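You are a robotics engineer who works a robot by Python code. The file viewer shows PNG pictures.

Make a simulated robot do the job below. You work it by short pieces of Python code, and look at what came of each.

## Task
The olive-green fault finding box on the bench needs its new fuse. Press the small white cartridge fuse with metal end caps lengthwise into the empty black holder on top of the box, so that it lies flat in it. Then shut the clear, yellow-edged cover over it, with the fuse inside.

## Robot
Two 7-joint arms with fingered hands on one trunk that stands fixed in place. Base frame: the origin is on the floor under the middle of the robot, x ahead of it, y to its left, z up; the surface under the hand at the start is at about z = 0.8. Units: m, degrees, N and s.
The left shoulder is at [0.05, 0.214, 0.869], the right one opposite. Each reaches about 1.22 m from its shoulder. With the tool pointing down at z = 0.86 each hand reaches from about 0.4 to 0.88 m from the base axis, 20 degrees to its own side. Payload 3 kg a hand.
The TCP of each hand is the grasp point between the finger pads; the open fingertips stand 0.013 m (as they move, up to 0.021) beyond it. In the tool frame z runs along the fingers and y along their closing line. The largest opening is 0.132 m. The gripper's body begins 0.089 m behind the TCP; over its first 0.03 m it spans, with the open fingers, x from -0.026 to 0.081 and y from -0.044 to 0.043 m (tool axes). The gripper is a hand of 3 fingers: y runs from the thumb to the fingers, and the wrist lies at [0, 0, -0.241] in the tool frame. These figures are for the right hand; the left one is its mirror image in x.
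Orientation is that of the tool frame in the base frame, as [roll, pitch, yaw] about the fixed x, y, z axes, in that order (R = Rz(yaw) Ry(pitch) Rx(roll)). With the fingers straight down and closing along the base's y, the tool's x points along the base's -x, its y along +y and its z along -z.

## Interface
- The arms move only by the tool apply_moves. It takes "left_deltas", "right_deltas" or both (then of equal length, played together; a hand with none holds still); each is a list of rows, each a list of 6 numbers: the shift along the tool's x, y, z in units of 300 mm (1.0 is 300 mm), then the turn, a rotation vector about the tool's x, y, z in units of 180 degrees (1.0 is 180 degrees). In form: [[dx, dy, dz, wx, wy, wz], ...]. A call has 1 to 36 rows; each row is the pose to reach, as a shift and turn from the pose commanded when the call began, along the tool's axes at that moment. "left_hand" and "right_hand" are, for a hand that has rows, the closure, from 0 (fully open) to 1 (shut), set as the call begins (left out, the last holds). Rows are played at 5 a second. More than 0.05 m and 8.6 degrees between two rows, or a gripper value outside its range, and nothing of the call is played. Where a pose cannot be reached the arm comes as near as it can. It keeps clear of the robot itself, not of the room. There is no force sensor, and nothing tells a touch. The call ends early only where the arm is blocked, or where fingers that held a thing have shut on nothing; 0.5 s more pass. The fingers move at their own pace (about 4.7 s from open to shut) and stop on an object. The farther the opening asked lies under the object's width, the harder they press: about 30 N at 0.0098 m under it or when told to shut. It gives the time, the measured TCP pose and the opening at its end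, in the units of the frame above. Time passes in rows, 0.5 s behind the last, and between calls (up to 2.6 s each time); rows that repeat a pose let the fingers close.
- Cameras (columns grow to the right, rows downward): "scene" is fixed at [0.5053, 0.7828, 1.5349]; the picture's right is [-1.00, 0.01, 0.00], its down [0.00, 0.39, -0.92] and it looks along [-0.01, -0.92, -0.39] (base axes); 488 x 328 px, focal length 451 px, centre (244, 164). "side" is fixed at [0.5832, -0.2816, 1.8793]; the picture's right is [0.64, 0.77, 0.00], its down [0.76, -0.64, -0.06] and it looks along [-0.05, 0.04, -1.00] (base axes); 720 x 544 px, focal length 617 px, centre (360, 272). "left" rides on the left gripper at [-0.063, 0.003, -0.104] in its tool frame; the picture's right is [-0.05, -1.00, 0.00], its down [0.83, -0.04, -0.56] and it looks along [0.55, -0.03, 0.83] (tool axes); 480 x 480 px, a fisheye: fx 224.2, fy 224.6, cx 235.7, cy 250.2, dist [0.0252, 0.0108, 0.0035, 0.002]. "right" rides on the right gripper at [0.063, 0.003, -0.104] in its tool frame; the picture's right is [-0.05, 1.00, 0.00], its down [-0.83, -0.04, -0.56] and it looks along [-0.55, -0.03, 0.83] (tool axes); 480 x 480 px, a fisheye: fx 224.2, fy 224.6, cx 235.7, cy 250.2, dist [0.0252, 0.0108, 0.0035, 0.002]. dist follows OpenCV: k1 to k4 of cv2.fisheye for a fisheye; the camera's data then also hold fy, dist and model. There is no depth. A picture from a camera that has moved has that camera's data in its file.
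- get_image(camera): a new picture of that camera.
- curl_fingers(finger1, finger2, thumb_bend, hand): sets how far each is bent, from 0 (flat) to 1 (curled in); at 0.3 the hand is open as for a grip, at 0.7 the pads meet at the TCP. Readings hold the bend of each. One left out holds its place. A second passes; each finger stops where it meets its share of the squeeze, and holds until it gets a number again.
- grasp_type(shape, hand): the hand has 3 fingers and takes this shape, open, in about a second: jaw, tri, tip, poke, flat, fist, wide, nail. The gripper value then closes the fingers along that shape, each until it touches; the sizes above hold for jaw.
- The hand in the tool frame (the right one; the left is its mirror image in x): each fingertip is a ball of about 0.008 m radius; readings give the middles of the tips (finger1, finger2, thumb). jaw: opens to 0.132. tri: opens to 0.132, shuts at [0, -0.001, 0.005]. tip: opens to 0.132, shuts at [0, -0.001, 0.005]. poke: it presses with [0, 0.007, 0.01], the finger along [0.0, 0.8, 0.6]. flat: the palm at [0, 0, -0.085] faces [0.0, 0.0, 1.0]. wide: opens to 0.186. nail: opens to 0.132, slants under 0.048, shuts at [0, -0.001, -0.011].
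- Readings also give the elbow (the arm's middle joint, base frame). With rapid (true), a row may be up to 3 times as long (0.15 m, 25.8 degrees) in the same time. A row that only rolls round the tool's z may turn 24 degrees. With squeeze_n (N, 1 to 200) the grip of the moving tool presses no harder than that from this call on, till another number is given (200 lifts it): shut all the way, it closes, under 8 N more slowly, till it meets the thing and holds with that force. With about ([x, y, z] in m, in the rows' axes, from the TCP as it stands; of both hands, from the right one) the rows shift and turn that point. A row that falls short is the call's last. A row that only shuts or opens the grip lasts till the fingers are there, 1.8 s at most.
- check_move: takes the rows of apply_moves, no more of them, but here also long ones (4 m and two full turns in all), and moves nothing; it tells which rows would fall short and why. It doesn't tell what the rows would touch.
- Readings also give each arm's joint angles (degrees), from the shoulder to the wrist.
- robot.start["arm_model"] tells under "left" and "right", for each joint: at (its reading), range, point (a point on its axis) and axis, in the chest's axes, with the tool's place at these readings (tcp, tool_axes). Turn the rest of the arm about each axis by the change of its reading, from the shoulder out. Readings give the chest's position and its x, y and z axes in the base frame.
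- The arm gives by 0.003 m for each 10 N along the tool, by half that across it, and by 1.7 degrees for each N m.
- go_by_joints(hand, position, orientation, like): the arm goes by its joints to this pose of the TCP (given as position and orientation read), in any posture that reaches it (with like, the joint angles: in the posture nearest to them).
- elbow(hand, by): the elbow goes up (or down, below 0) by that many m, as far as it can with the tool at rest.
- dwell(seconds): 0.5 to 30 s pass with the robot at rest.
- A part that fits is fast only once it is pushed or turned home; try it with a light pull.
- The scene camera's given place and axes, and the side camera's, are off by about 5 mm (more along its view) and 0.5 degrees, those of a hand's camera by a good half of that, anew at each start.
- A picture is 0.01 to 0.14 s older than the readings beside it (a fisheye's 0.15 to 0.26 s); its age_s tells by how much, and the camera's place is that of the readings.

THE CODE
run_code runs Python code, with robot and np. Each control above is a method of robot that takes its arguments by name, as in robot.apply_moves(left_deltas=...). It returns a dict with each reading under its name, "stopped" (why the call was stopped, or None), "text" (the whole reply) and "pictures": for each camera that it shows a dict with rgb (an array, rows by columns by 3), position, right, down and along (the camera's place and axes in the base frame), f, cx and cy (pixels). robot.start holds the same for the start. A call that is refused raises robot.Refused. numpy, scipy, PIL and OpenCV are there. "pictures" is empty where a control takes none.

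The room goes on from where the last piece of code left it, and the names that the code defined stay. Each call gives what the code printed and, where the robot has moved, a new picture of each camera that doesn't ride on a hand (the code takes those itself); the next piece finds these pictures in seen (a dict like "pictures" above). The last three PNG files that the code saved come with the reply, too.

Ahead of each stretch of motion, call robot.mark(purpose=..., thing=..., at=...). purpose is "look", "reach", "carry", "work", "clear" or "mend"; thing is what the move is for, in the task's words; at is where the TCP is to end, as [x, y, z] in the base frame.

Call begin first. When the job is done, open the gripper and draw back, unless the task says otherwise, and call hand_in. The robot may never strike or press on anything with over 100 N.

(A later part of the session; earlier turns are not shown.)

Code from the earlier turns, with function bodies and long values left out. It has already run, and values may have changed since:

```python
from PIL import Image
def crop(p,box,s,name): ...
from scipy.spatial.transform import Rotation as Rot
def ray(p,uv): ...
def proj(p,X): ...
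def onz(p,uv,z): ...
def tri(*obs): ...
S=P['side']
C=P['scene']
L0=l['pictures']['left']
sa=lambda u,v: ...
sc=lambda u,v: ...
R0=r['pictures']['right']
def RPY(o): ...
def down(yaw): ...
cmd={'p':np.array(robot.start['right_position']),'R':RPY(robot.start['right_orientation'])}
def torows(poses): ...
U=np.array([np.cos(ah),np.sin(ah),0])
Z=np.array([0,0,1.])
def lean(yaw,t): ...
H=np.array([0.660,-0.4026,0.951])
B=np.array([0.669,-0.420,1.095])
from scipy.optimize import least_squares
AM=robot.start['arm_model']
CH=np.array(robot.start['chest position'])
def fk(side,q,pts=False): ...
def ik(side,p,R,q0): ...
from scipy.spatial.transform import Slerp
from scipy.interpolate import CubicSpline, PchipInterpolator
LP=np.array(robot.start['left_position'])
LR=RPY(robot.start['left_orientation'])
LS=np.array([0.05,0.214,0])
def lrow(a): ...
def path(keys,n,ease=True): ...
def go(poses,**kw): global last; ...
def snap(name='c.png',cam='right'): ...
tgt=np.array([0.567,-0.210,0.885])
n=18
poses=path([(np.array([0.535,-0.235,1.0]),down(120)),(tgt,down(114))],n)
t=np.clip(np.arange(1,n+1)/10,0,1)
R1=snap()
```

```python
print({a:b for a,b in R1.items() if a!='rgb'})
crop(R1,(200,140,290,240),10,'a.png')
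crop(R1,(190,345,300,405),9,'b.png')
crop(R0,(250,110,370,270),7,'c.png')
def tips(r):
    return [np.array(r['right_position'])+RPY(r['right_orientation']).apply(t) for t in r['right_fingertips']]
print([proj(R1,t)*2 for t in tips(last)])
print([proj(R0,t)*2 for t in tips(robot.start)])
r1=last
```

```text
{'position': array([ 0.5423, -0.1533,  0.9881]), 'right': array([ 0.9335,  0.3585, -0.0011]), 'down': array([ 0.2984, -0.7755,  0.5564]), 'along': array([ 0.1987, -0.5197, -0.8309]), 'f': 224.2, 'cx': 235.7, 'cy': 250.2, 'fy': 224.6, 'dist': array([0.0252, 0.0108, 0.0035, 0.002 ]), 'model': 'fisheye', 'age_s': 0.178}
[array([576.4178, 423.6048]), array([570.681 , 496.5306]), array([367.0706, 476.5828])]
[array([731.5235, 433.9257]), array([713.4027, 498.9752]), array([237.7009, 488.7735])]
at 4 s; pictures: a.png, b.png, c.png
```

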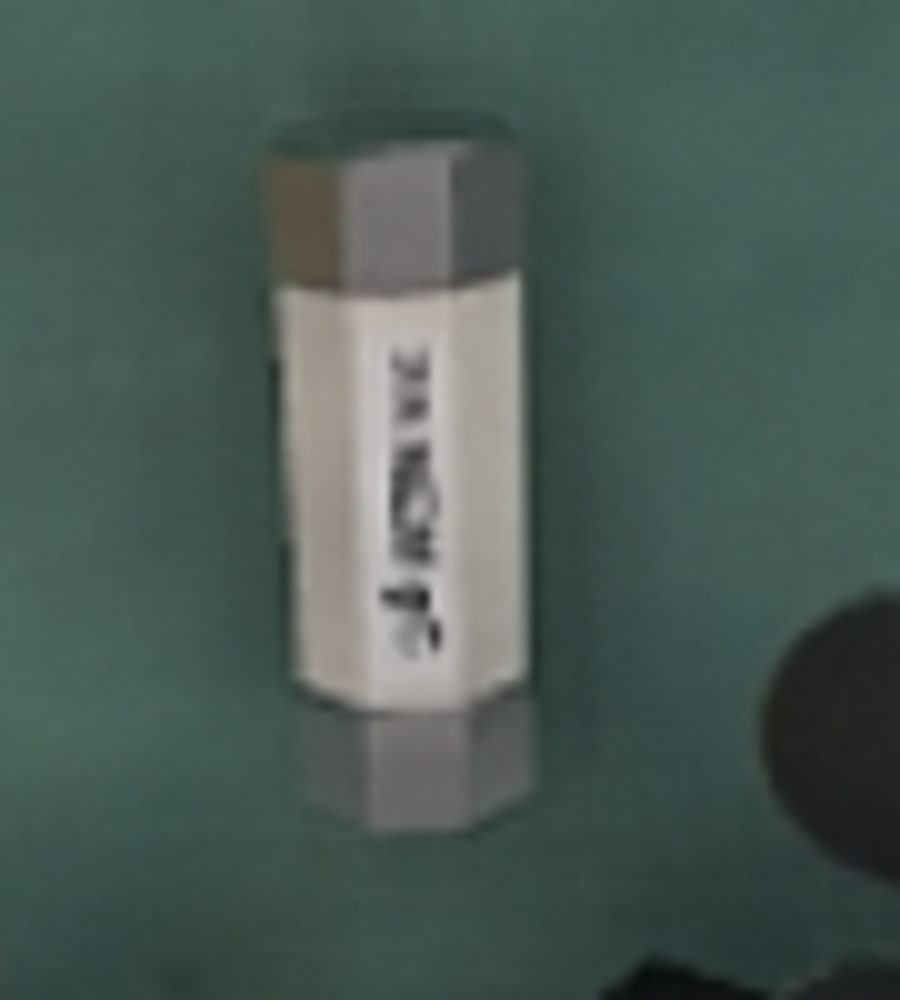

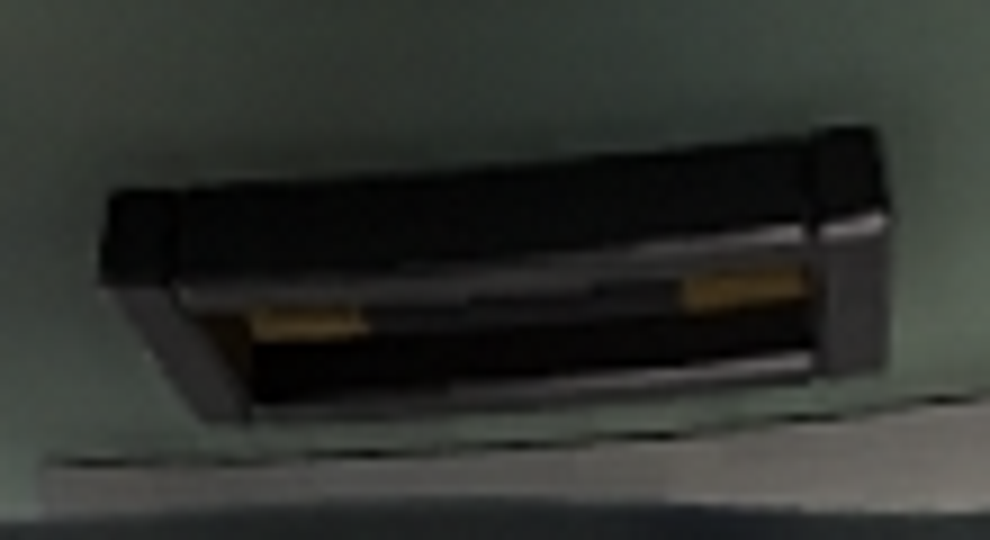

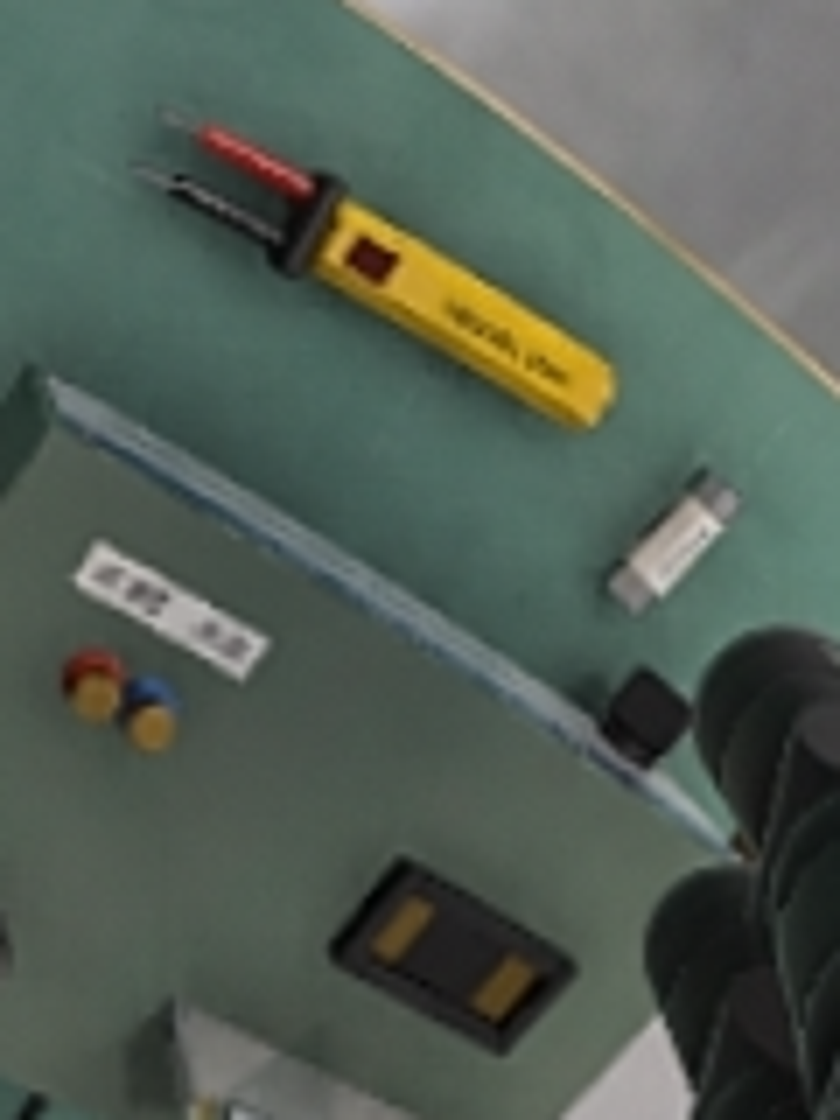

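```python
IM={'S':(S,'S'),'C':(C,'C'),'L0':(L0,'L'),'R0':(R0,'R'),'R1':(R1,'R')}
cr=lambda x,y,s:(lambda u,v:(x+u/s,y+v/s))
h=cr(0,0,2); r1f=cr(200,140,10); r1h=cr(190,345,9); r0c=cr(250,110,7); sf=cr(360,250,12); sh=cr(305,330,12)
OB={'fa':{'R1':r1f(397,153),'S':sf(394,140)},'fb':{'R1':r1f(420,830),'S':sf(218,508)},
'wa':{'R1':r1f(403,297),'S':sf(360,218),'R0':r0c(708,511),'C':sc(510,867)},'wb':{'R1':r1f(418,711),'S':sf(250,435),'R0':r0c(648,585),'C':sc(476,824)},
'h1':{'R1':r1h(892,215),'R0':r0c(580,968),'S':sh(818,322),'C':sc(312,567)},
'h2':{'R1':r1h(100,285),'R0':r0c(412,862),'S':sh(246,124),'C':sc(464,522)},
'h3':{'R1':r1h(203,423),'R0':r0c(340,965),'S':sh(142,428),'C':sc(425,491)},
'h4':{'R1':r1h(888,372),'R0':r0c(503,1055),'S':sh(712,632),'C':sc(277,530)},
'tw':{'R1':h(149,421),'R0':r0c(372,260),'S':sa(250,30),'C':sc(803,752),'L0':h(653,229)},
'red':{'S':sa(52,345),'C':sc(677,457),'R0':r0c(98,700)},
'blue':{'S':sa(97,362),'C':sc(642,465),'R0':r0c(152,729)},
'br1':{'S':sh(307,315),'R0':r0c(404,931)},'br2':{'S':sh(657,440),'R0':r0c(504,990)},
'b1':{'R1':h(357,117),'S':(386.5,90.5),'L0':h(434,386),'R0':h(634,87)},
'cov1':{'S':sa(525,922),'C':sc(128,195),'R0':h(658,668)},
'cov2':{'S':sa(99,772),'C':sc(412,143),'R0':h(553,633)},
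'cov3':{'S':sa(146,630),'C':sc(455,136)},
'hand1':{'S':sa(452,863),'C':sc(193,117),'R0':h(668,682)},
'hand2':{'S':sa(193,773),'C':sc(365,84),'R0':h(594,665)},
}
X=onz(S,(386.5,90.5),0.02)
for uv in [(386.5,90.5),(357.5,165),(277,179),(225,117),(335,29)]:
    X=onz(S,uv,0.02); print(X,[proj(p,X)*2 for p in (R1,R0,L0)])
```

```text
[0.12  0.214 0.02 ] [array([336.3394,   9.1034]), array([629.8437,  87.5917]), array([434.2295, 384.2448])]
[ 0.2403 -0.0034  0.02  ] [array([355.5123, 119.6561]), array([580.9614, 155.5713]), array([483.4037, 321.129 ])]
[ 0.1155 -0.2191  0.02  ] [array([269.9202, 205.4739]), array([487.4577, 150.0462]), array([566.0932, 332.1826])]
[-0.1353 -0.2187  0.02  ] [array([173.434 , 185.8451]), array([439.2689,  73.5304]), array([590.7136, 403.6435])]
[-0.1308  0.2173  0.02  ] [array([226.7491,  -8.5861]), array([586.3489,   7.3333]), array([466.3668, 449.974 ])]
at 4 s; pictures: none, as the robot has not moved
```

```python
OB['b1']={'R1':h(338,5),'S':(386.5,90.5),'L0':h(434,386),'R0':h(634,87)}
OB['b2']={'R1':h(357,117),'S':(357.5,165),'L0':h(483,322),'R0':h(585,155)}
OB['b3']={'R1':h(269,203),'S':(277,179),'L0':h(565,333),'R0':h(492,149)}
OB['b4']={'R1':h(175,183),'S':(225,117),'L0':h(591,405),'R0':h(444,73)}
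def adj(p,x):
    M=np.array([p['right'],p['down'],p['along']]).T; q=dict(p)
    q['position']=p['position']+M@x[:3]; M=M@Rot.from_rotvec(x[3:]).as_matrix()
    q['right'],q['down'],q['along']=M.T; return q
KN=[('R1',t,h(*uv)) for t,uv in zip(tips(r1),[(580,425),(572,497),(372,471)])]
def BA(show=True):
    gs=['S','C','L','R']; ims=list(IM); ks=list(OB)
    X0=np.array([tri(*[(IM[i][0],uv) for i,uv in OB[k].items()])[0] for k in ks])
    sg={g:np.r_[[.004,.004,.007],np.radians([.4]*3)]*(1 if g in 'SC' else .55) for g in gs}
    si=np.r_[[.0005]*3,np.radians([.08]*3)]
    def un(x):
        G={g:x[6*i:6*i+6]*sg[g] for i,g in enumerate(gs)}
        cams={k:adj(IM[k][0],G[IM[k][1]]+x[24+6*i:30+6*i]*si) for i,k in enumerate(ims)}
        return G,cams,X0+x[24+6*len(ims):].reshape(-1,3)*.001
    def res(x):
        G,cams,X=un(x); r=[x[:24+6*len(ims)]]
        for k,p in zip(ks,X):
            for i,uv in OB[k].items(): r.append((proj(cams[i],p)-uv)/0.6)
        for i,p,uv in KN: r.append((proj(cams[i],p)-uv)/1.8)
        return np.concatenate(r)
    s=least_squares(res,np.zeros(24+6*len(ims)+3*len(ks)),loss='soft_l1',f_scale=2)
    G,cams,X=un(s.x); cov=np.linalg.inv(s.jac.T@s.jac); sd=np.sqrt(np.diag(cov))[24+6*len(ims):].reshape(-1,3)
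    if show:
        for g in G: print(g,G[g][:3]*1000,np.degrees(G[g][3:]))
        for k,p,d in zip(ks,X,sd): print(k,p,d.round(1),{i:round(float(np.linalg.norm(proj(cams[i],p)-uv)),1) for i,uv in OB[k].items()})
    return G,cams,dict(zip(ks,X))
G,cams,PT=BA()
ang=lambda d:np.degrees(np.arctan2(d[1],d[0]))
print('fuse',(PT['fa']+PT['fb']+PT['wa']+PT['wb'])/4,np.linalg.norm(PT['fa']-PT['fb']),ang(PT['fa']-PT['fb']))
print('holder',sum(PT['h%d'%i] for i in (1,2,3,4))/4,ang(PT['h1']+PT['h4']-PT['h2']-PT['h3']))
zt=PT['wa'][2]
print('width',np.linalg.norm(onz(cams['R1'],r1f(277,290),zt-.006)-onz(cams['R1'],r1f(521,275),zt-.006)),np.linalg.norm(onz(cams['R1'],r1f(264,165),zt-.006)-onz(cams['R1'],r1f(527,150),zt-.006)))
```

```text
S [ 0.2872 -2.998   4.3399] [ 0.0768  0.1204 -0.0583]
C [  0.0874   1.36   -11.2442] [-0.0912 -0.0608 -0.1021]
L [0.6888 0.8201 0.9296] [ 0.0655 -0.1086  0.0731]
R [-0.555   0.7268  0.3696] [ 0.06   -0.0539 -0.1109]
fa [ 0.5544 -0.1801  0.8195] [0.9 1.2 5.2] {'R1': 0.1, 'S': 0.1}
fb [ 0.5778 -0.2335  0.8162] [0.9 1.4 2.9] {'R1': 0.1, 'S': 0.3}
wa [ 0.5591 -0.1911  0.8158] [0.8 1.1 2.5] {'R1': 0.2, 'S': 0.3, 'R0': 0.7, 'C': 0.8}
wb [ 0.5732 -0.223   0.8169] [0.9 1.1 2.3] {'R1': 0.0, 'S': 0.1, 'R0': 0.1, 'C': 0.2}
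h1 [ 0.651  -0.3083  0.8998] [1.  1.3 1.8] {'R1': 0.0, 'R0': 0.3, 'S': 0.1, 'C': 0.6}
h2 [ 0.5829 -0.3489  0.9005] [0.9 1.3 1.8] {'R1': 0.1, 'R0': 0.8, 'S': 0.1, 'C': 0.5}
h3 [ 0.6046 -0.3843  0.9001] [1.  1.4 1.8] {'R1': 0.2, 'R0': 0.6, 'S': 0.2, 'C': 0.2}
h4 [ 0.6726 -0.3446  0.8999] [1.  1.3 1.9] {'R1': 0.1, 'R0': 0.5, 'S': 0.1, 'C': 0.2}
tw [ 0.4228 -0.2722  0.8207] [1.  1.2 1.9] {'R1': 0.3, 'R0': 0.4, 'S': 0.1, 'C': 0.3, 'L0': 0.4}
red [ 0.481  -0.4119  0.9039] [1.2 1.3 2.5] {'S': 0.1, 'C': 0.3, 'R0': 0.3}
blue [ 0.4975 -0.4024  0.9039] [1.2 1.3 2.5] {'S': 0.1, 'C': 0.1, 'R0': 0.0}
br1 [ 0.6073 -0.3592  0.8957] [1.3 1.3 3.3] {'S': 0.1, 'R0': 0.1}
br2 [ 0.6496 -0.3348  0.8936] [1.4 1.4 3.4] {'S': 0.2, 'R0': 0.3}
b1 [0.1235 0.2149 0.0391] [ 4.1  5.1 12. ] {'R1': 0.2, 'S': 0.0, 'L0': 0.3, 'R0': 0.0}
cov1 [ 0.7412 -0.3924  1.0543] [1.3 1.5 2.3] {'S': 0.2, 'C': 0.1, 'R0': 0.2}
cov2 [ 0.6144 -0.4677  1.0549] [1.3 1.4 2.4] {'S': 0.2, 'C': 1.4, 'R0': 0.7}
cov3 [ 0.5884 -0.4238  1.0716] [1.2 1.5 2.8] {'S': 0.1, 'C': 0.3}
hand1 [ 0.7055 -0.3912  1.0942] [1.4 1.6 2.3] {'S': 1.1, 'C': 0.7, 'R0': 2.6}
hand2 [ 0.6317 -0.4376  1.0937] [1.3 1.5 2.2] {'S': 0.7, 'C': 0.2, 'R0': 1.3}
b2 [ 0.2428 -0.0005  0.0385] [ 3.4  3.7 13.5] {'R1': 0.2, 'S': 0.2, 'L0': 0.2, 'R0': 0.1}
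b3 [ 0.1219 -0.2132  0.0485] [ 4.1  2.8 12. ] {'R1': 0.2, 'S': 0.2, 'L0': 0.4, 'R0': 0.1}
b4 [-0.1293 -0.2128  0.0337] [ 5.8  3.3 11.6] {'R1': 0.3, 'S': 0.2, 'L0': 0.6, 'R0': 0.5}
fuse [ 0.5661 -0.2069  0.8171] 0.05832600795327369 113.6691832586593
holder [ 0.6278 -0.3465  0.9001] 30.512473291120806
width 0.019470361840828627 0.020578499550686205
at 4 s; pictures: none, as the robot has not moved
```

```python
cmd['p']=np.array([0.5650,-0.2113,0.8842])
tgt=np.array([0.5663,-0.2069,0.8138])
robot.mark(purpose='reach',thing='white cartridge fuse',at=tgt.tolist())
r2=go(path([(tgt,down(113.7))],6))
R2=snap()
crop(R2,(170,150,310,310),6,'a.png')
print(R2['position'],[proj(adj(R2,G['R']),PT[k]) for k in ('fa','wa','wb','fb')])
```

```text
t 5.8 stopped None cmd [ 0.5663 -0.2069  0.8138] [180.    0.  113.7]
{'position': [0.5645, -0.2074, 0.8146], 'orientation': [-179.9, -0.3, 113.5], 'width': 0.0436, 'shape': 'jaw', 'bend': [0.57, 0.57, 0.57], 'fingertips': [[0.012, 0.029, 0.0057], [-0.0114, 0.0288, 0.0054], [-0.0003, -0.0297, 0.0035]], 'joint angles': [9.4, 10.3, -14.9, 26.5, 36.4, 15.4, -43.8], 'elbow': [0.4169, -0.1528, 1.2936]}
[ 0.5441 -0.1494  0.9177] [array([235.0795, 188.4908]), array([236.2647, 209.3489]), array([239.7554, 267.1209]), array([240.4325, 281.3581])]
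at 6 s; pictures: scene, side, c.png, a.png
```

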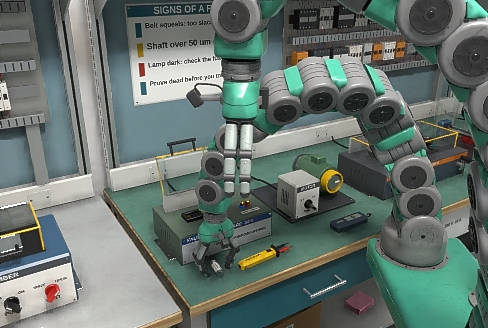

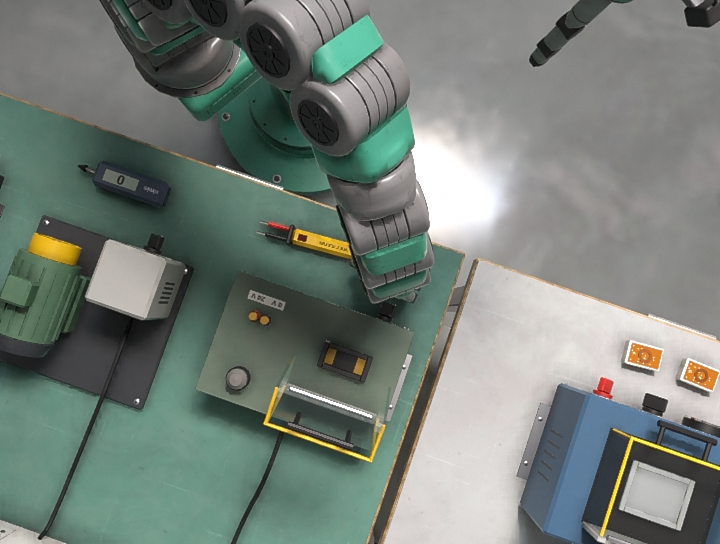

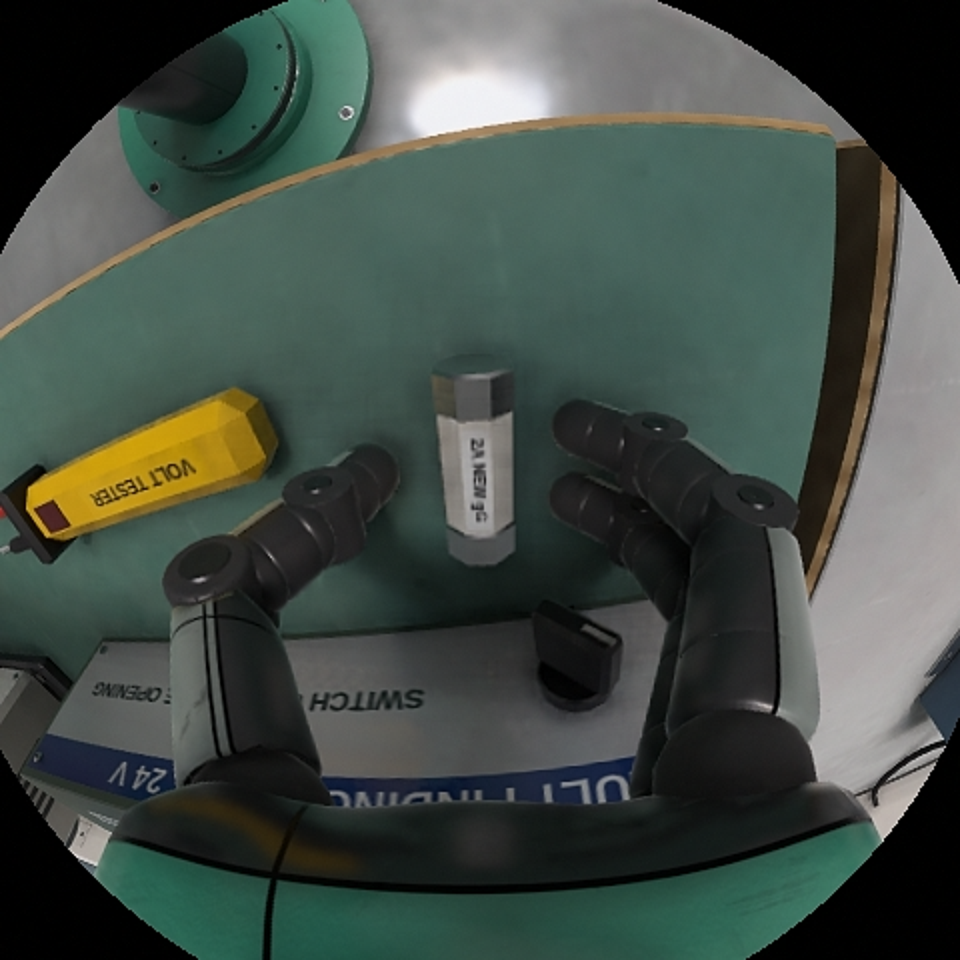

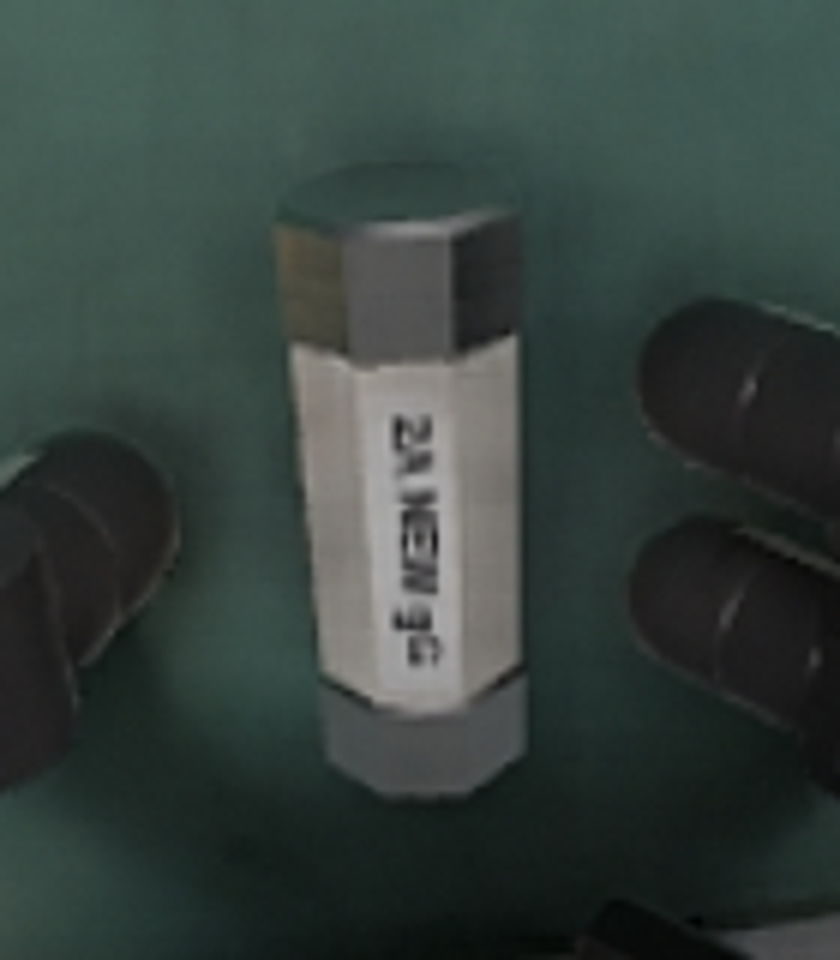

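```python
IM['R2']=(R2,'R'); c=cr(170,150,6)
for k,uv in {'fa':(398,228),'wa':(402,365),'wb':(422,712),'fb':(425,798)}.items(): OB[k]['R2']=c(*uv)
OB['tw']['R2']=h(52,517); OB['b2']['R2']=h(346,113); OB['b4']['R2']=h(154,188)
G,cams,PT=BA()
print(tips(r2))
```

```text
S [ 0.0526 -3.2758  4.7653] [ 0.0499  0.1294 -0.0494]
C [  0.0802   1.2932 -10.7074] [-0.0946 -0.0608 -0.0754]
L [0.69   0.7907 0.9539] [ 0.0887 -0.1078  0.073 ]
R [-0.6996  0.4637  0.4432] [ 0.0285 -0.053  -0.103 ]
fa [ 0.5547 -0.1805  0.8162] [0.8 1.1 3.3] {'R1': 0.3, 'S': 0.3, 'R2': 0.2}
fb [ 0.5777 -0.2334  0.817 ] [0.8 1.3 2.1] {'R1': 0.2, 'S': 0.4, 'R2': 0.1}
wa [ 0.5592 -0.1913  0.816 ] [0.8 1.  2.2] {'R1': 0.3, 'S': 0.3, 'R0': 0.7, 'C': 0.8, 'R2': 0.1}
wb [ 0.5733 -0.2231  0.8173] [0.8 1.1 2. ] {'R1': 0.2, 'S': 0.1, 'R0': 0.1, 'C': 0.2, 'R2': 0.1}
h1 [ 0.651  -0.3085  0.8998] [1.  1.2 1.8] {'R1': 0.0, 'R0': 0.3, 'S': 0.1, 'C': 0.6}
h2 [ 0.583  -0.349   0.9004] [0.9 1.3 1.8] {'R1': 0.1, 'R0': 0.8, 'S': 0.1, 'C': 0.5}
h3 [ 0.6046 -0.3844  0.9001] [0.9 1.3 1.8] {'R1': 0.2, 'R0': 0.6, 'S': 0.2, 'C': 0.2}
h4 [ 0.6727 -0.3447  0.9   ] [1.  1.3 1.8] {'R1': 0.1, 'R0': 0.5, 'S': 0.1, 'C': 0.2}
tw [ 0.4229 -0.2724  0.8203] [1.  1.2 1.8] {'R1': 0.4, 'R0': 0.3, 'S': 0.1, 'C': 0.4, 'L0': 0.4, 'R2': 0.1}
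red [ 0.4811 -0.412   0.9038] [1.2 1.3 2.5] {'S': 0.1, 'C': 0.3, 'R0': 0.3}
blue [ 0.4976 -0.4026  0.9038] [1.2 1.3 2.5] {'S': 0.0, 'C': 0.1, 'R0': 0.0}
br1 [ 0.6074 -0.3594  0.8957] [1.3 1.3 3.3] {'S': 0.1, 'R0': 0.1}
br2 [ 0.6496 -0.3349  0.8936] [1.3 1.3 3.4] {'S': 0.2, 'R0': 0.3}
b1 [0.124  0.2146 0.0383] [ 4.   4.9 11.7] {'R1': 0.2, 'S': 0.0, 'L0': 0.3, 'R0': 0.1}
cov1 [ 0.7411 -0.3925  1.0544] [1.3 1.4 2.3] {'S': 0.2, 'C': 0.1, 'R0': 0.2}
cov2 [ 0.6143 -0.4678  1.0549] [1.3 1.4 2.4] {'S': 0.2, 'C': 1.4, 'R0': 0.7}
cov3 [ 0.5883 -0.4239  1.0716] [1.2 1.5 2.8] {'S': 0.1, 'C': 0.3}
hand1 [ 0.7054 -0.3913  1.0942] [1.3 1.6 2.3] {'S': 1.1, 'C': 0.7, 'R0': 2.6}
hand2 [ 0.6316 -0.4377  1.0937] [1.2 1.4 2.2] {'S': 0.7, 'C': 0.2, 'R0': 1.3}
b2 [ 0.2431 -0.0004  0.0356] [ 3.3  3.4 11.7] {'R1': 0.2, 'S': 0.2, 'L0': 0.2, 'R0': 0.2, 'R2': 0.2}
b3 [ 0.1225 -0.2135  0.0485] [ 4.   2.8 11.8] {'R1': 0.2, 'S': 0.1, 'L0': 0.5, 'R0': 0.1}
b4 [-0.1278 -0.2131  0.0355] [5.  3.1 8.9] {'R1': 0.5, 'S': 0.2, 'L0': 0.5, 'R0': 0.4, 'R2': 0.1}
[array([ 0.5863, -0.1848,  0.8089]), array([ 0.5954, -0.2063,  0.8091]), array([ 0.5374, -0.2195,  0.8112])]
at 6 s; pictures: none, as the robot has not moved
```

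```python
tgt=cmd['p']-Z*0.0005
robot.mark(purpose='reach',thing='white cartridge fuse',at=tgt.tolist())
r3=go([(tgt,cmd['R'])],right_hand=1.0,squeeze_n=12)
R3=snap()
crop(R3,(170,150,310,310),6,'a.png')
```

```text
t 7.9 stopped None cmd [ 0.5663 -0.2069  0.8133] [180.    0.  113.7]
{'position': [0.5644, -0.2073, 0.8145], 'orientation': [-179.7, -0.1, 113.5], 'width': 0.0174, 'shape': 'jaw', 'bend': [0.65, 0.65, 0.65], 'fingertips': [[0.0115, 0.0165, 0.0052], [-0.0118, 0.0163, 0.0048], [-0.0001, -0.0155, 0.0038]], 'joint angles': [9.5, 10.3, -15.0, 26.4, 36.4, 15.4, -43.7], 'elbow': [0.4174, -0.1535, 1.2916]}
at 8 s; pictures: scene, side, c.png, a.png
```

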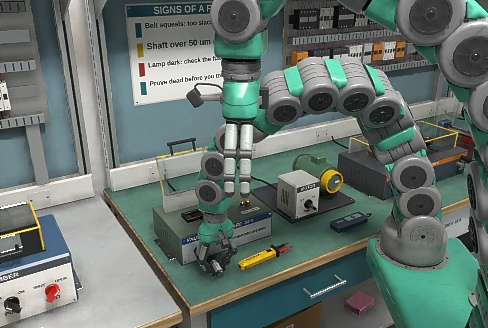

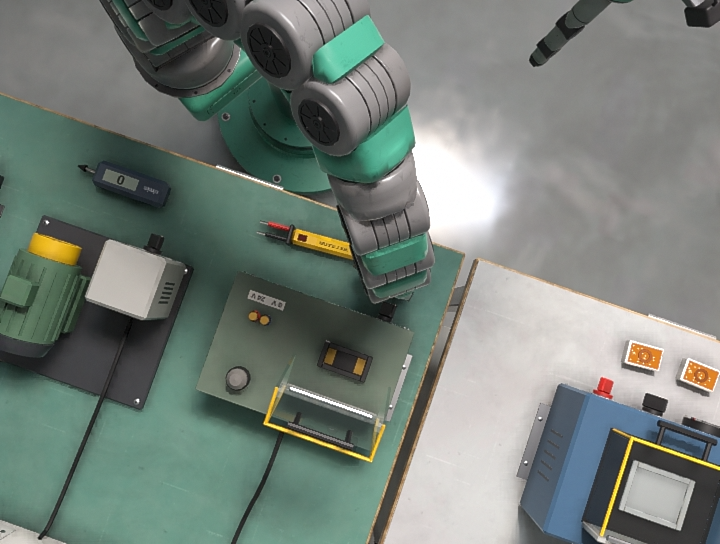

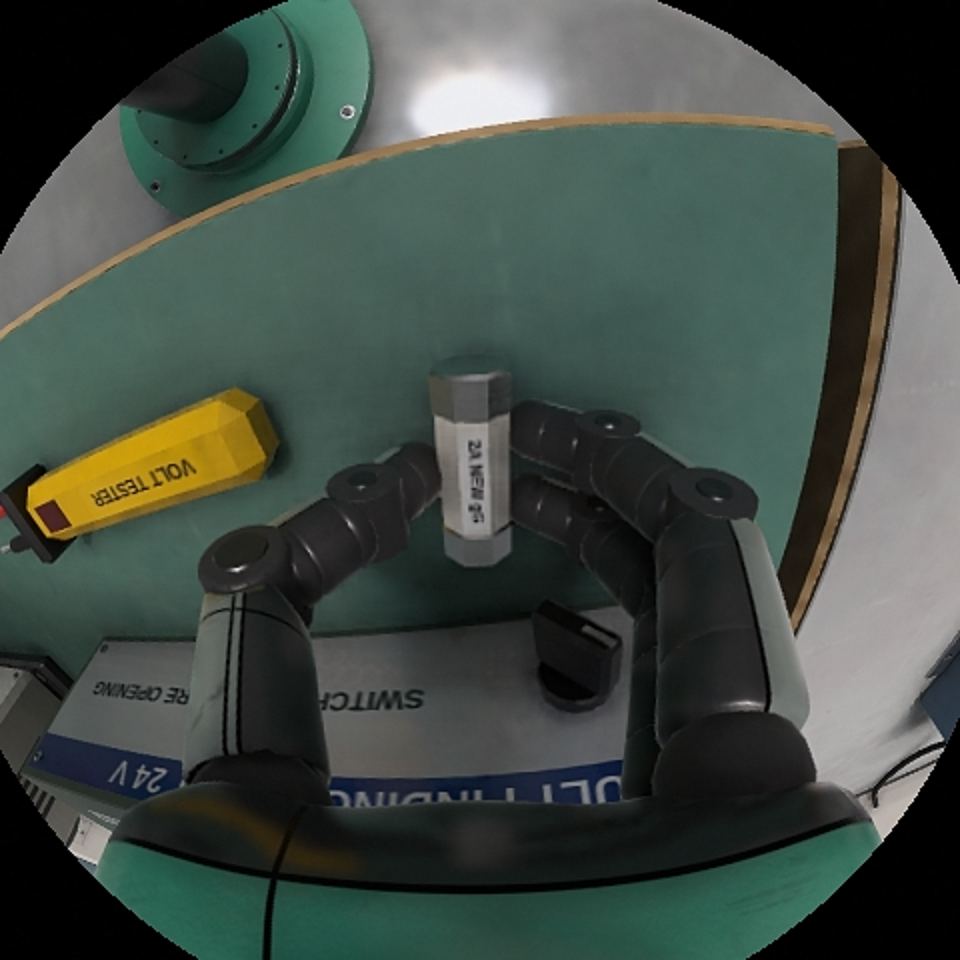

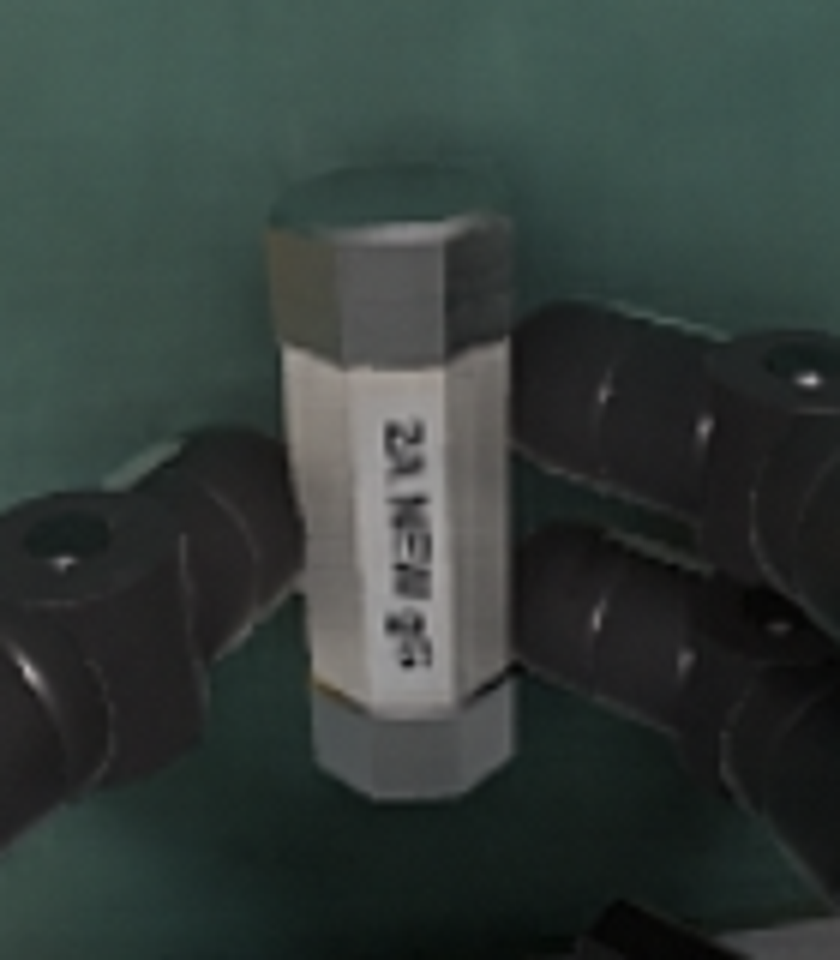

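```python
def intool(p,r,uv,x):
    o,d=ray(adj(p,G['R']),uv); R=RPY(r['right_orientation']).inv(); o=R.apply(o-np.array(r['right_position'])); d=R.apply(d)
    return o+d*(x-o[0])/d[0]
for nm,uv,x in [('f1 mid joint',(712,490),.024),('f1 mid outer',(758,500),.024),('f1 dist joint',(610,420),.022),('f1 prox outer',(808,715),.018),('th mid',(240,552),.013),('th outer',(198,570),.013),('th dist',(360,481),.011)]:
    print(nm,intool(R3,r3,h(*uv),x))
HC=sum(PT['h%d'%i] for i in (1,2,3,4))/4
ah=np.radians(30.6); U=np.array([np.cos(ah),np.sin(ah),0]); F=np.array([-np.sin(ah),np.cos(ah),0])
loc=lambda X:np.array([(X-HC)@U,(X-HC)@F,X[2]])
def onplane(p,uv,n,X0):
    o,d=ray(p,uv); return o+d*((X0-o)@n)/(d@n)
print('holder bottom',loc(onplane(cams['R1'],r1h(110,190),F,PT['h1'])),loc(onplane(cams['R1'],r1h(875,125),F,PT['h1'])))
print('floor back',loc(onplane(cams['R1'],r1h(500,325),F,HC-F*0.013)),'inner back top',loc(onz(cams['R1'],r1h(500,380),0.9)))
for z in (0.886,0.888,0.89): print('wall foot',loc(onz(cams['R1'],r1h(45,465),z)),loc(onz(cams['R1'],r1h(980,395),z)))
for k in ('cov1','cov2','cov3','hand1','hand2'): print(k,loc(PT[k]))
for uv in [(200,632),(528,745)]: print('hinge',loc(onz(cams['S'],sa(*uv),0.95)))
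for uv in [(218,495),(598,628)]: print('side wall corner',loc(onz(cams['S'],sa(*uv),0.968)))
print(loc(onz(cams['S'],sa(577,782),1.072)))
print(loc(tri((cams['S'],sa(545,755)),(cams['C'],sc(172,425)))[0]),loc(tri((cams['S'],sa(190,628)),(cams['C'],sc(443,357)))[0]))
crop(R0,(255,235,365,355),8,'a.png')
crop(S,(255,345,400,470),7,'b.png')
```

```text
f1 mid joint [ 0.024   0.0403 -0.0473]
f1 mid outer [ 0.024   0.0474 -0.0507]
f1 dist joint [ 0.022   0.0316 -0.0151]
f1 prox outer [ 0.018   0.039  -0.0845]
th mid [ 0.013  -0.042  -0.0448]
th outer [ 0.013  -0.0491 -0.05  ]
th dist [ 0.011  -0.0242 -0.0181]
holder bottom [-0.0396  0.021   0.8895] [0.0391 0.021  0.8894]
floor back [-0.0034 -0.013   0.8924] inner back top [-0.0033 -0.0112  0.9   ]
wall foot [-0.0775 -0.0746  0.886 ] [ 0.0552 -0.0723  0.886 ]
wall foot [-0.0755 -0.069   0.888 ] [ 0.0546 -0.0668  0.888 ]
wall foot [-0.0735 -0.0634  0.89  ] [ 0.054  -0.0613  0.89  ]
cov1 [ 0.0742 -0.0971  1.0544]
cov2 [-0.0733 -0.0973  1.0549]
cov3 [-0.0733 -0.0464  1.0716]
hand1 [ 0.0441 -0.078   1.0942]
hand2 [-0.0431 -0.0803  1.0937]
hinge [-0.0642 -0.0599  0.95  ]
hinge [ 0.0643 -0.0585  0.95  ]
side wall corner [-0.0736 -0.0083  0.968 ]
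side wall corner [ 0.0731 -0.0077  0.968 ]
[ 0.0737 -0.0458  1.072 ]
[ 0.0727 -0.0607  0.9479] [-0.0692 -0.0593  0.9493]
at 8 s; pictures: a.png, b.png
```

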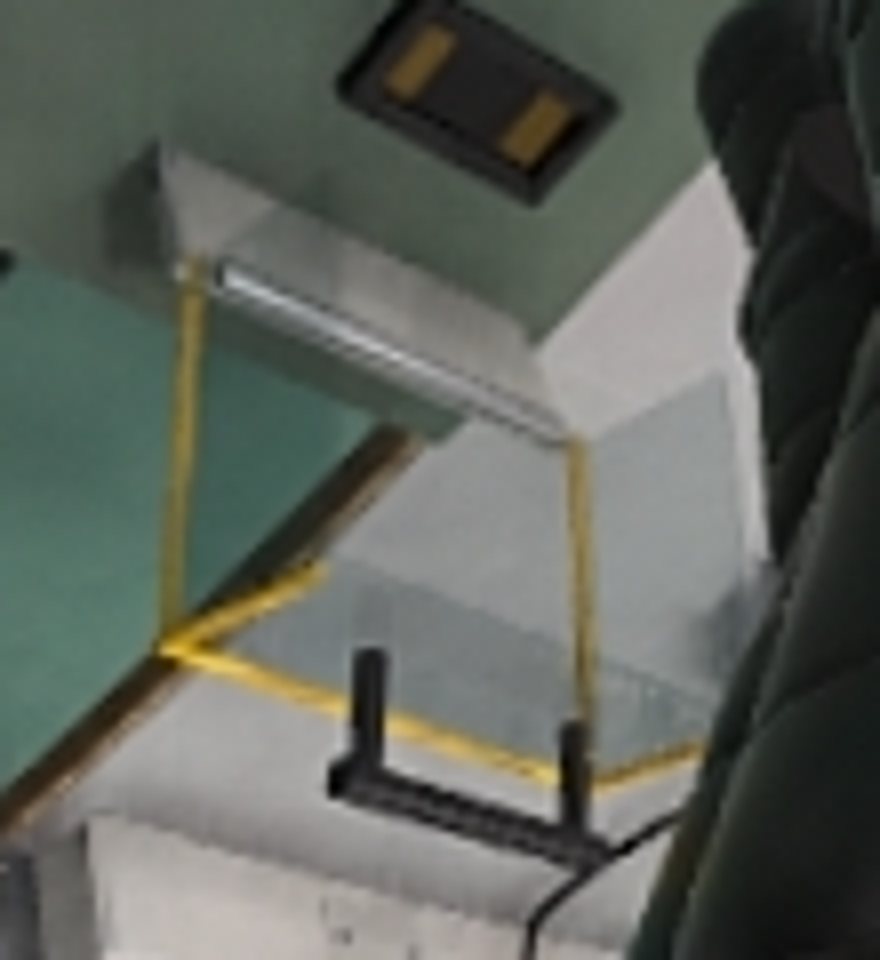

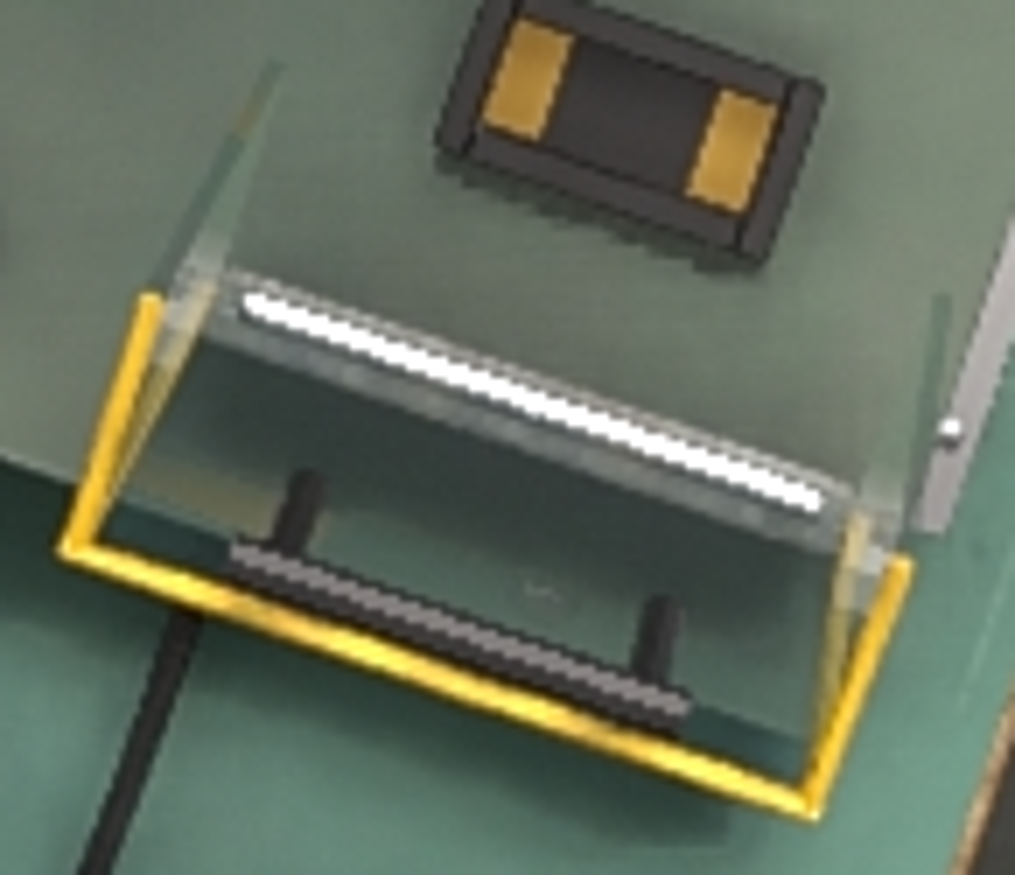

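```python
p0=cmd['p'].copy()
tgt=np.array([HC[0],HC[1],0.942])+F*0.001
keys=[(p0+Z*0.045,down(113.7)),(p0+Z*0.125-F*0.025,lean(75,2)),(np.array([HC[0],HC[1],0.962])+F*0.055,lean(36,5)),(tgt+Z*0.012+F*0.008,lean(30.6,5)),(tgt,lean(30.6,5))]
poses=path(keys,22)
print(max(np.degrees((a[1]*b[1].inv()).magnitude()) for a,b in zip(poses,poses[1:])))
ck=robot.check_move(right_deltas=torows(poses))['text'];print(ck)
if 'every row' in ck:
    robot.mark(purpose='carry',thing='white cartridge fuse',at=tgt.tolist())
    r4=go(poses)
    R4=snap()
    crop(R4,(170,140,310,300),6,'a.png')
```

```text
6.21051523536647
every row is in reach
right fingertips at the last pose, as now bent (base frame): [[0.646, -0.353, 0.938], [0.625, -0.365, 0.938], [0.619, -0.332, 0.936]]
t 12.8 stopped None cmd [ 0.6273 -0.3458  0.942 ] [175.    0.   30.6]
{'position': [0.6271, -0.346, 0.9411], 'orientation': [175.1, 0.2, 30.7], 'width': 0.0175, 'shape': 'jaw', 'bend': [0.65, 0.65, 0.65], 'fingertips': [[0.0115, 0.0165, 0.0052], [-0.0118, 0.0163, 0.0048], [-0.0001, -0.0155, 0.0038]], 'joint angles': [40.2, 8.3, -25.2, 18.0, 42.8, 24.4, 33.9], 'elbow': [0.4088, -0.2197, 1.3288]}
at 13 s; pictures: scene, side, c.png, a.png
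```

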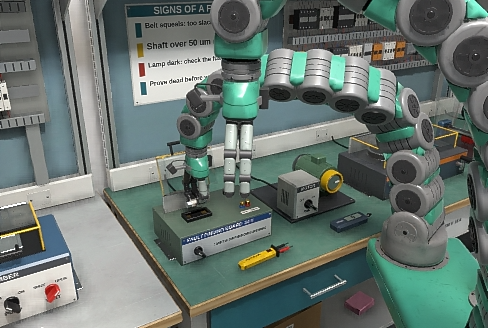

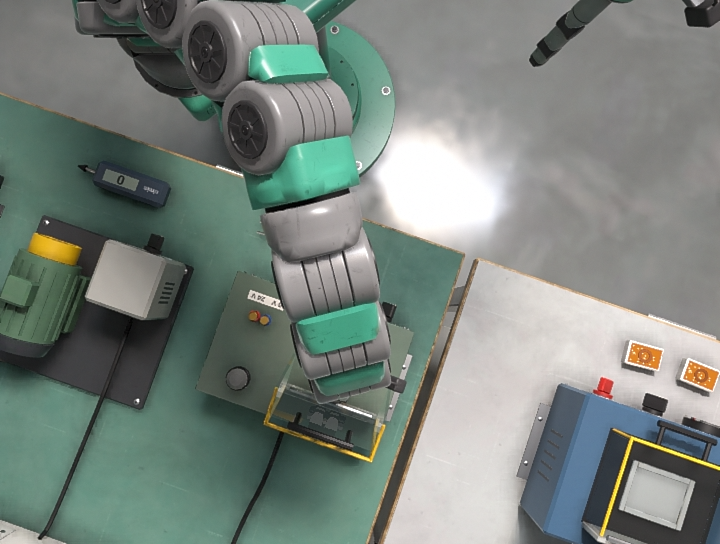

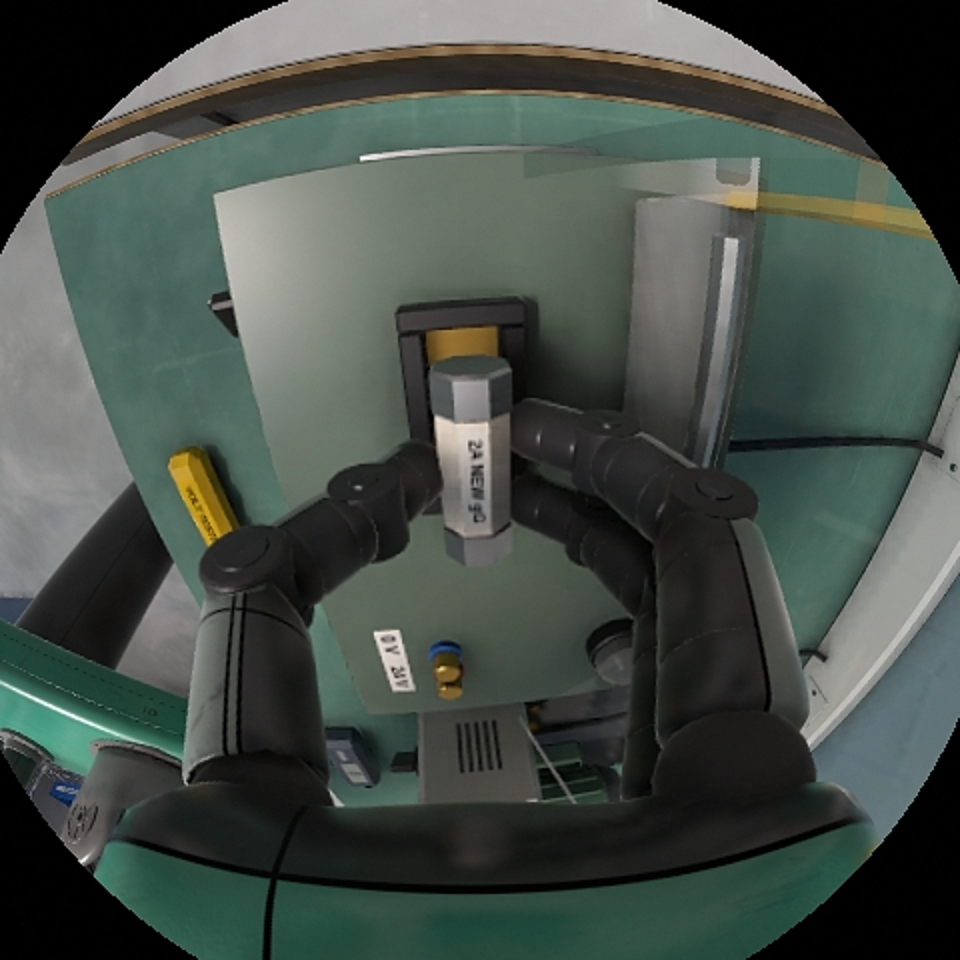

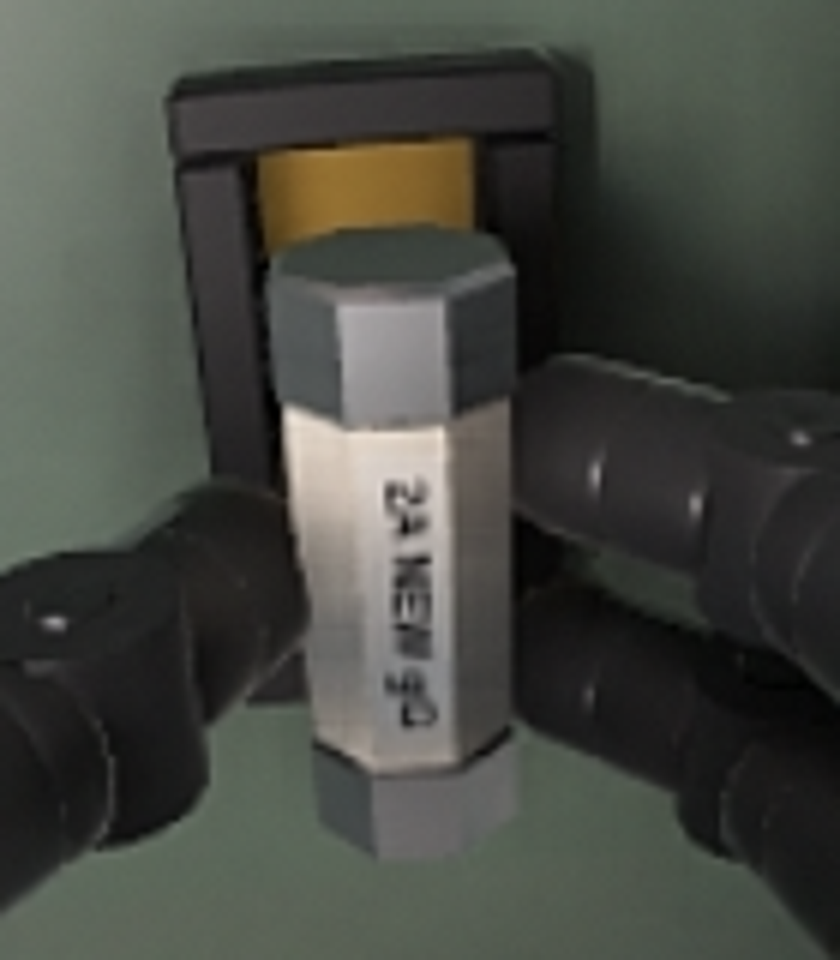

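```python
c4=cr(170,140,6); IM['R4']=(R4,'R')
OB['h1']['R4']=c4(166,98);OB['h4']['R4']=c4(560,64);OB['h2']['R4']=c4(243,705)
OB['red']['R4']=h(451,691);OB['blue']['R4']=h(448,670)
G,cams,PT=BA(False)
for k in ('h1','h2','h3','h4'): print(k,loc(PT[k]),{i:round(float(np.linalg.norm(proj(cams[i],PT[k])-uv)),1) for i,uv in OB[k].items()})
zt=np.mean([PT[k][2] for k in ('fa','fb','wa','wb')]);zh=np.mean([PT[k][2] for k in ('h1','h2','h3','h4')]);print(zt,zh)
def M(p): return np.array([p['right'],p['down'],p['along']]).T
A3=adj(R3,G['R']);A4=adj(R4,G['R'])
fc={}
for k,uv in {'fa':(391,293),'wa':(394,427),'wb':(414,770),'fb':(420,858)}.items():
    X=onz(A3,c4(*uv),zt); fc[k]=M(A3).T@(X-A3['position']); print(k,loc(A4['position']+M(A4)@fc[k]+cmd['R'].apply([0,0,0.01])))
for nm,uv in {'h1':(166,98),'h4':(560,64),'h2':(243,705),'far':(300,703),'inner near':(365,143),'inner front':(243,170),'inner front2':(272,470),'inner back':(495,150)}.items(): print(nm,loc(onz(A4,c4(*uv),zh)))
for uv in [(258,155),(474,140)]: print('brass',loc(onz(A4,c4(*uv),zh-.007)))
print('hinge',loc(tri((cams['S'],sa(197,632)),(A4,h(728,236)))[0]),loc(tri((cams['S'],sa(530,747)),(A4,h(728,236)))[0]))
crop(seen['scene'],(140,90,260,240),6,'b.png')
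```

```text
h1 [0.0393 0.0203 0.8989] {'R1': 0.3, 'R0': 0.3, 'S': 0.3, 'C': 0.7, 'R4': 0.3}
h2 [-0.0395  0.0198  0.8992] {'R1': 0.4, 'R0': 0.9, 'S': 0.1, 'C': 0.5, 'R4': 0.4}
h3 [-0.039  -0.0214  0.8992] {'R1': 0.2, 'R0': 0.6, 'S': 0.2, 'C': 0.2}
h4 [ 0.0399 -0.0217  0.899 ] {'R1': 0.2, 'R0': 0.5, 'S': 0.1, 'C': 0.2, 'R4': 0.2}
0.8158413862756512 0.8990578677628244
fa [ 0.0298 -0.0004  0.9331]
wa [ 0.0184 -0.0001  0.9331]
wb [-0.0169 -0.0003  0.9333]
fb [-0.0282 -0.0005  0.9334]
h1 [0.0393 0.0201 0.8991]
h4 [ 0.0402 -0.0218  0.8991]
h2 [-0.0388  0.0196  0.8991]
far [-0.0393  0.0121  0.8991]
inner near [ 0.0326 -0.0005  0.8991]
inner front [0.0306 0.0127 0.8991]
inner front2 [-0.0054  0.0126  0.8991]
inner back [ 0.031  -0.0145  0.8991]
brass [0.0307 0.0111 0.8921]
brass [ 0.0307 -0.0132  0.8921]
hinge [ 0.0011 -0.044   0.9902] [ 0.0653 -0.0598  0.9482]
at 13 s; pictures: b.png
```

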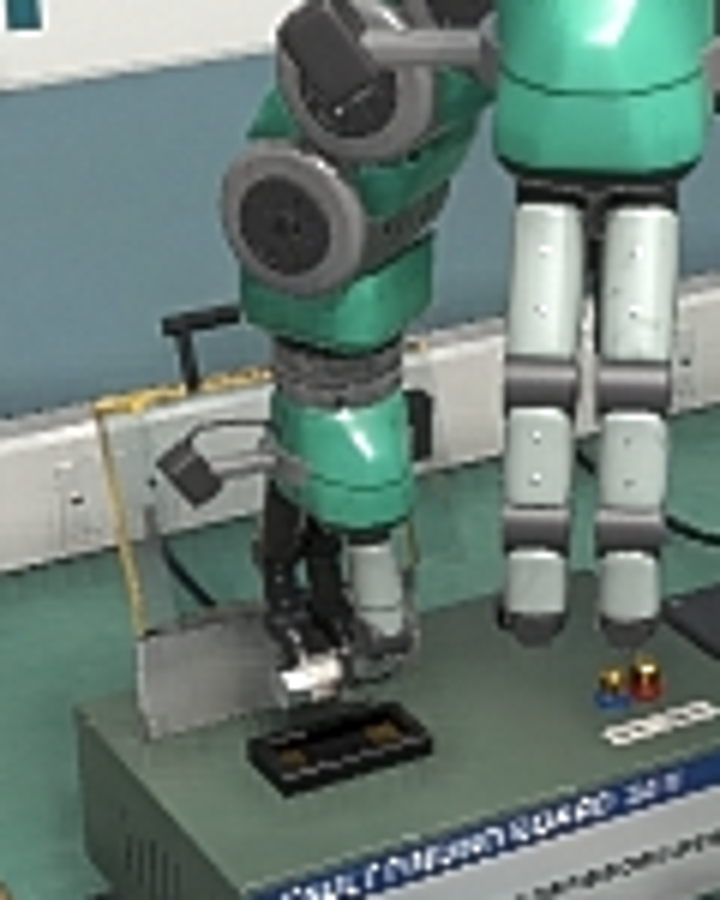

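```python
tgt=cmd['p']-U*0.0006-F*0.0005; tgt[2]=0.9135
robot.mark(purpose='carry',thing='white cartridge fuse',at=tgt.tolist())
r5=go(path([(tgt,lean(30.6,4.5))],7))
R5=snap();A5=adj(R5,G['R'])
for k in fc: print(k,loc(A5['position']+M(A5)@fc[k]+cmd['R'].apply([0,0,0.01])))
crop(R5,(170,140,310,300),6,'a.png')
```

```text
t 14.4 stopped None cmd [ 0.6271 -0.3465  0.9135] [175.5   0.   30.6]
{'position': [0.6248, -0.3448, 0.9164], 'orientation': [175.5, -0.2, 30.7], 'width': 0.0179, 'shape': 'jaw', 'bend': [0.65, 0.65, 0.65], 'fingertips': [[0.0115, 0.0165, 0.0052], [-0.0118, 0.0163, 0.0048], [0.0008, -0.016, 0.0029]], 'joint angles': [38.8, 8.8, -25.0, 18.9, 43.4, 23.1, 32.7], 'elbow': [0.4126, -0.2224, 1.3137]}
fa [ 0.0263 -0.0005  0.9076]
wa [ 0.0149 -0.0002  0.9075]
wb [-0.0204 -0.0003  0.9075]
fb [-0.0316 -0.0005  0.9075]
at 14 s; pictures: scene, side, c.png, a.png
```

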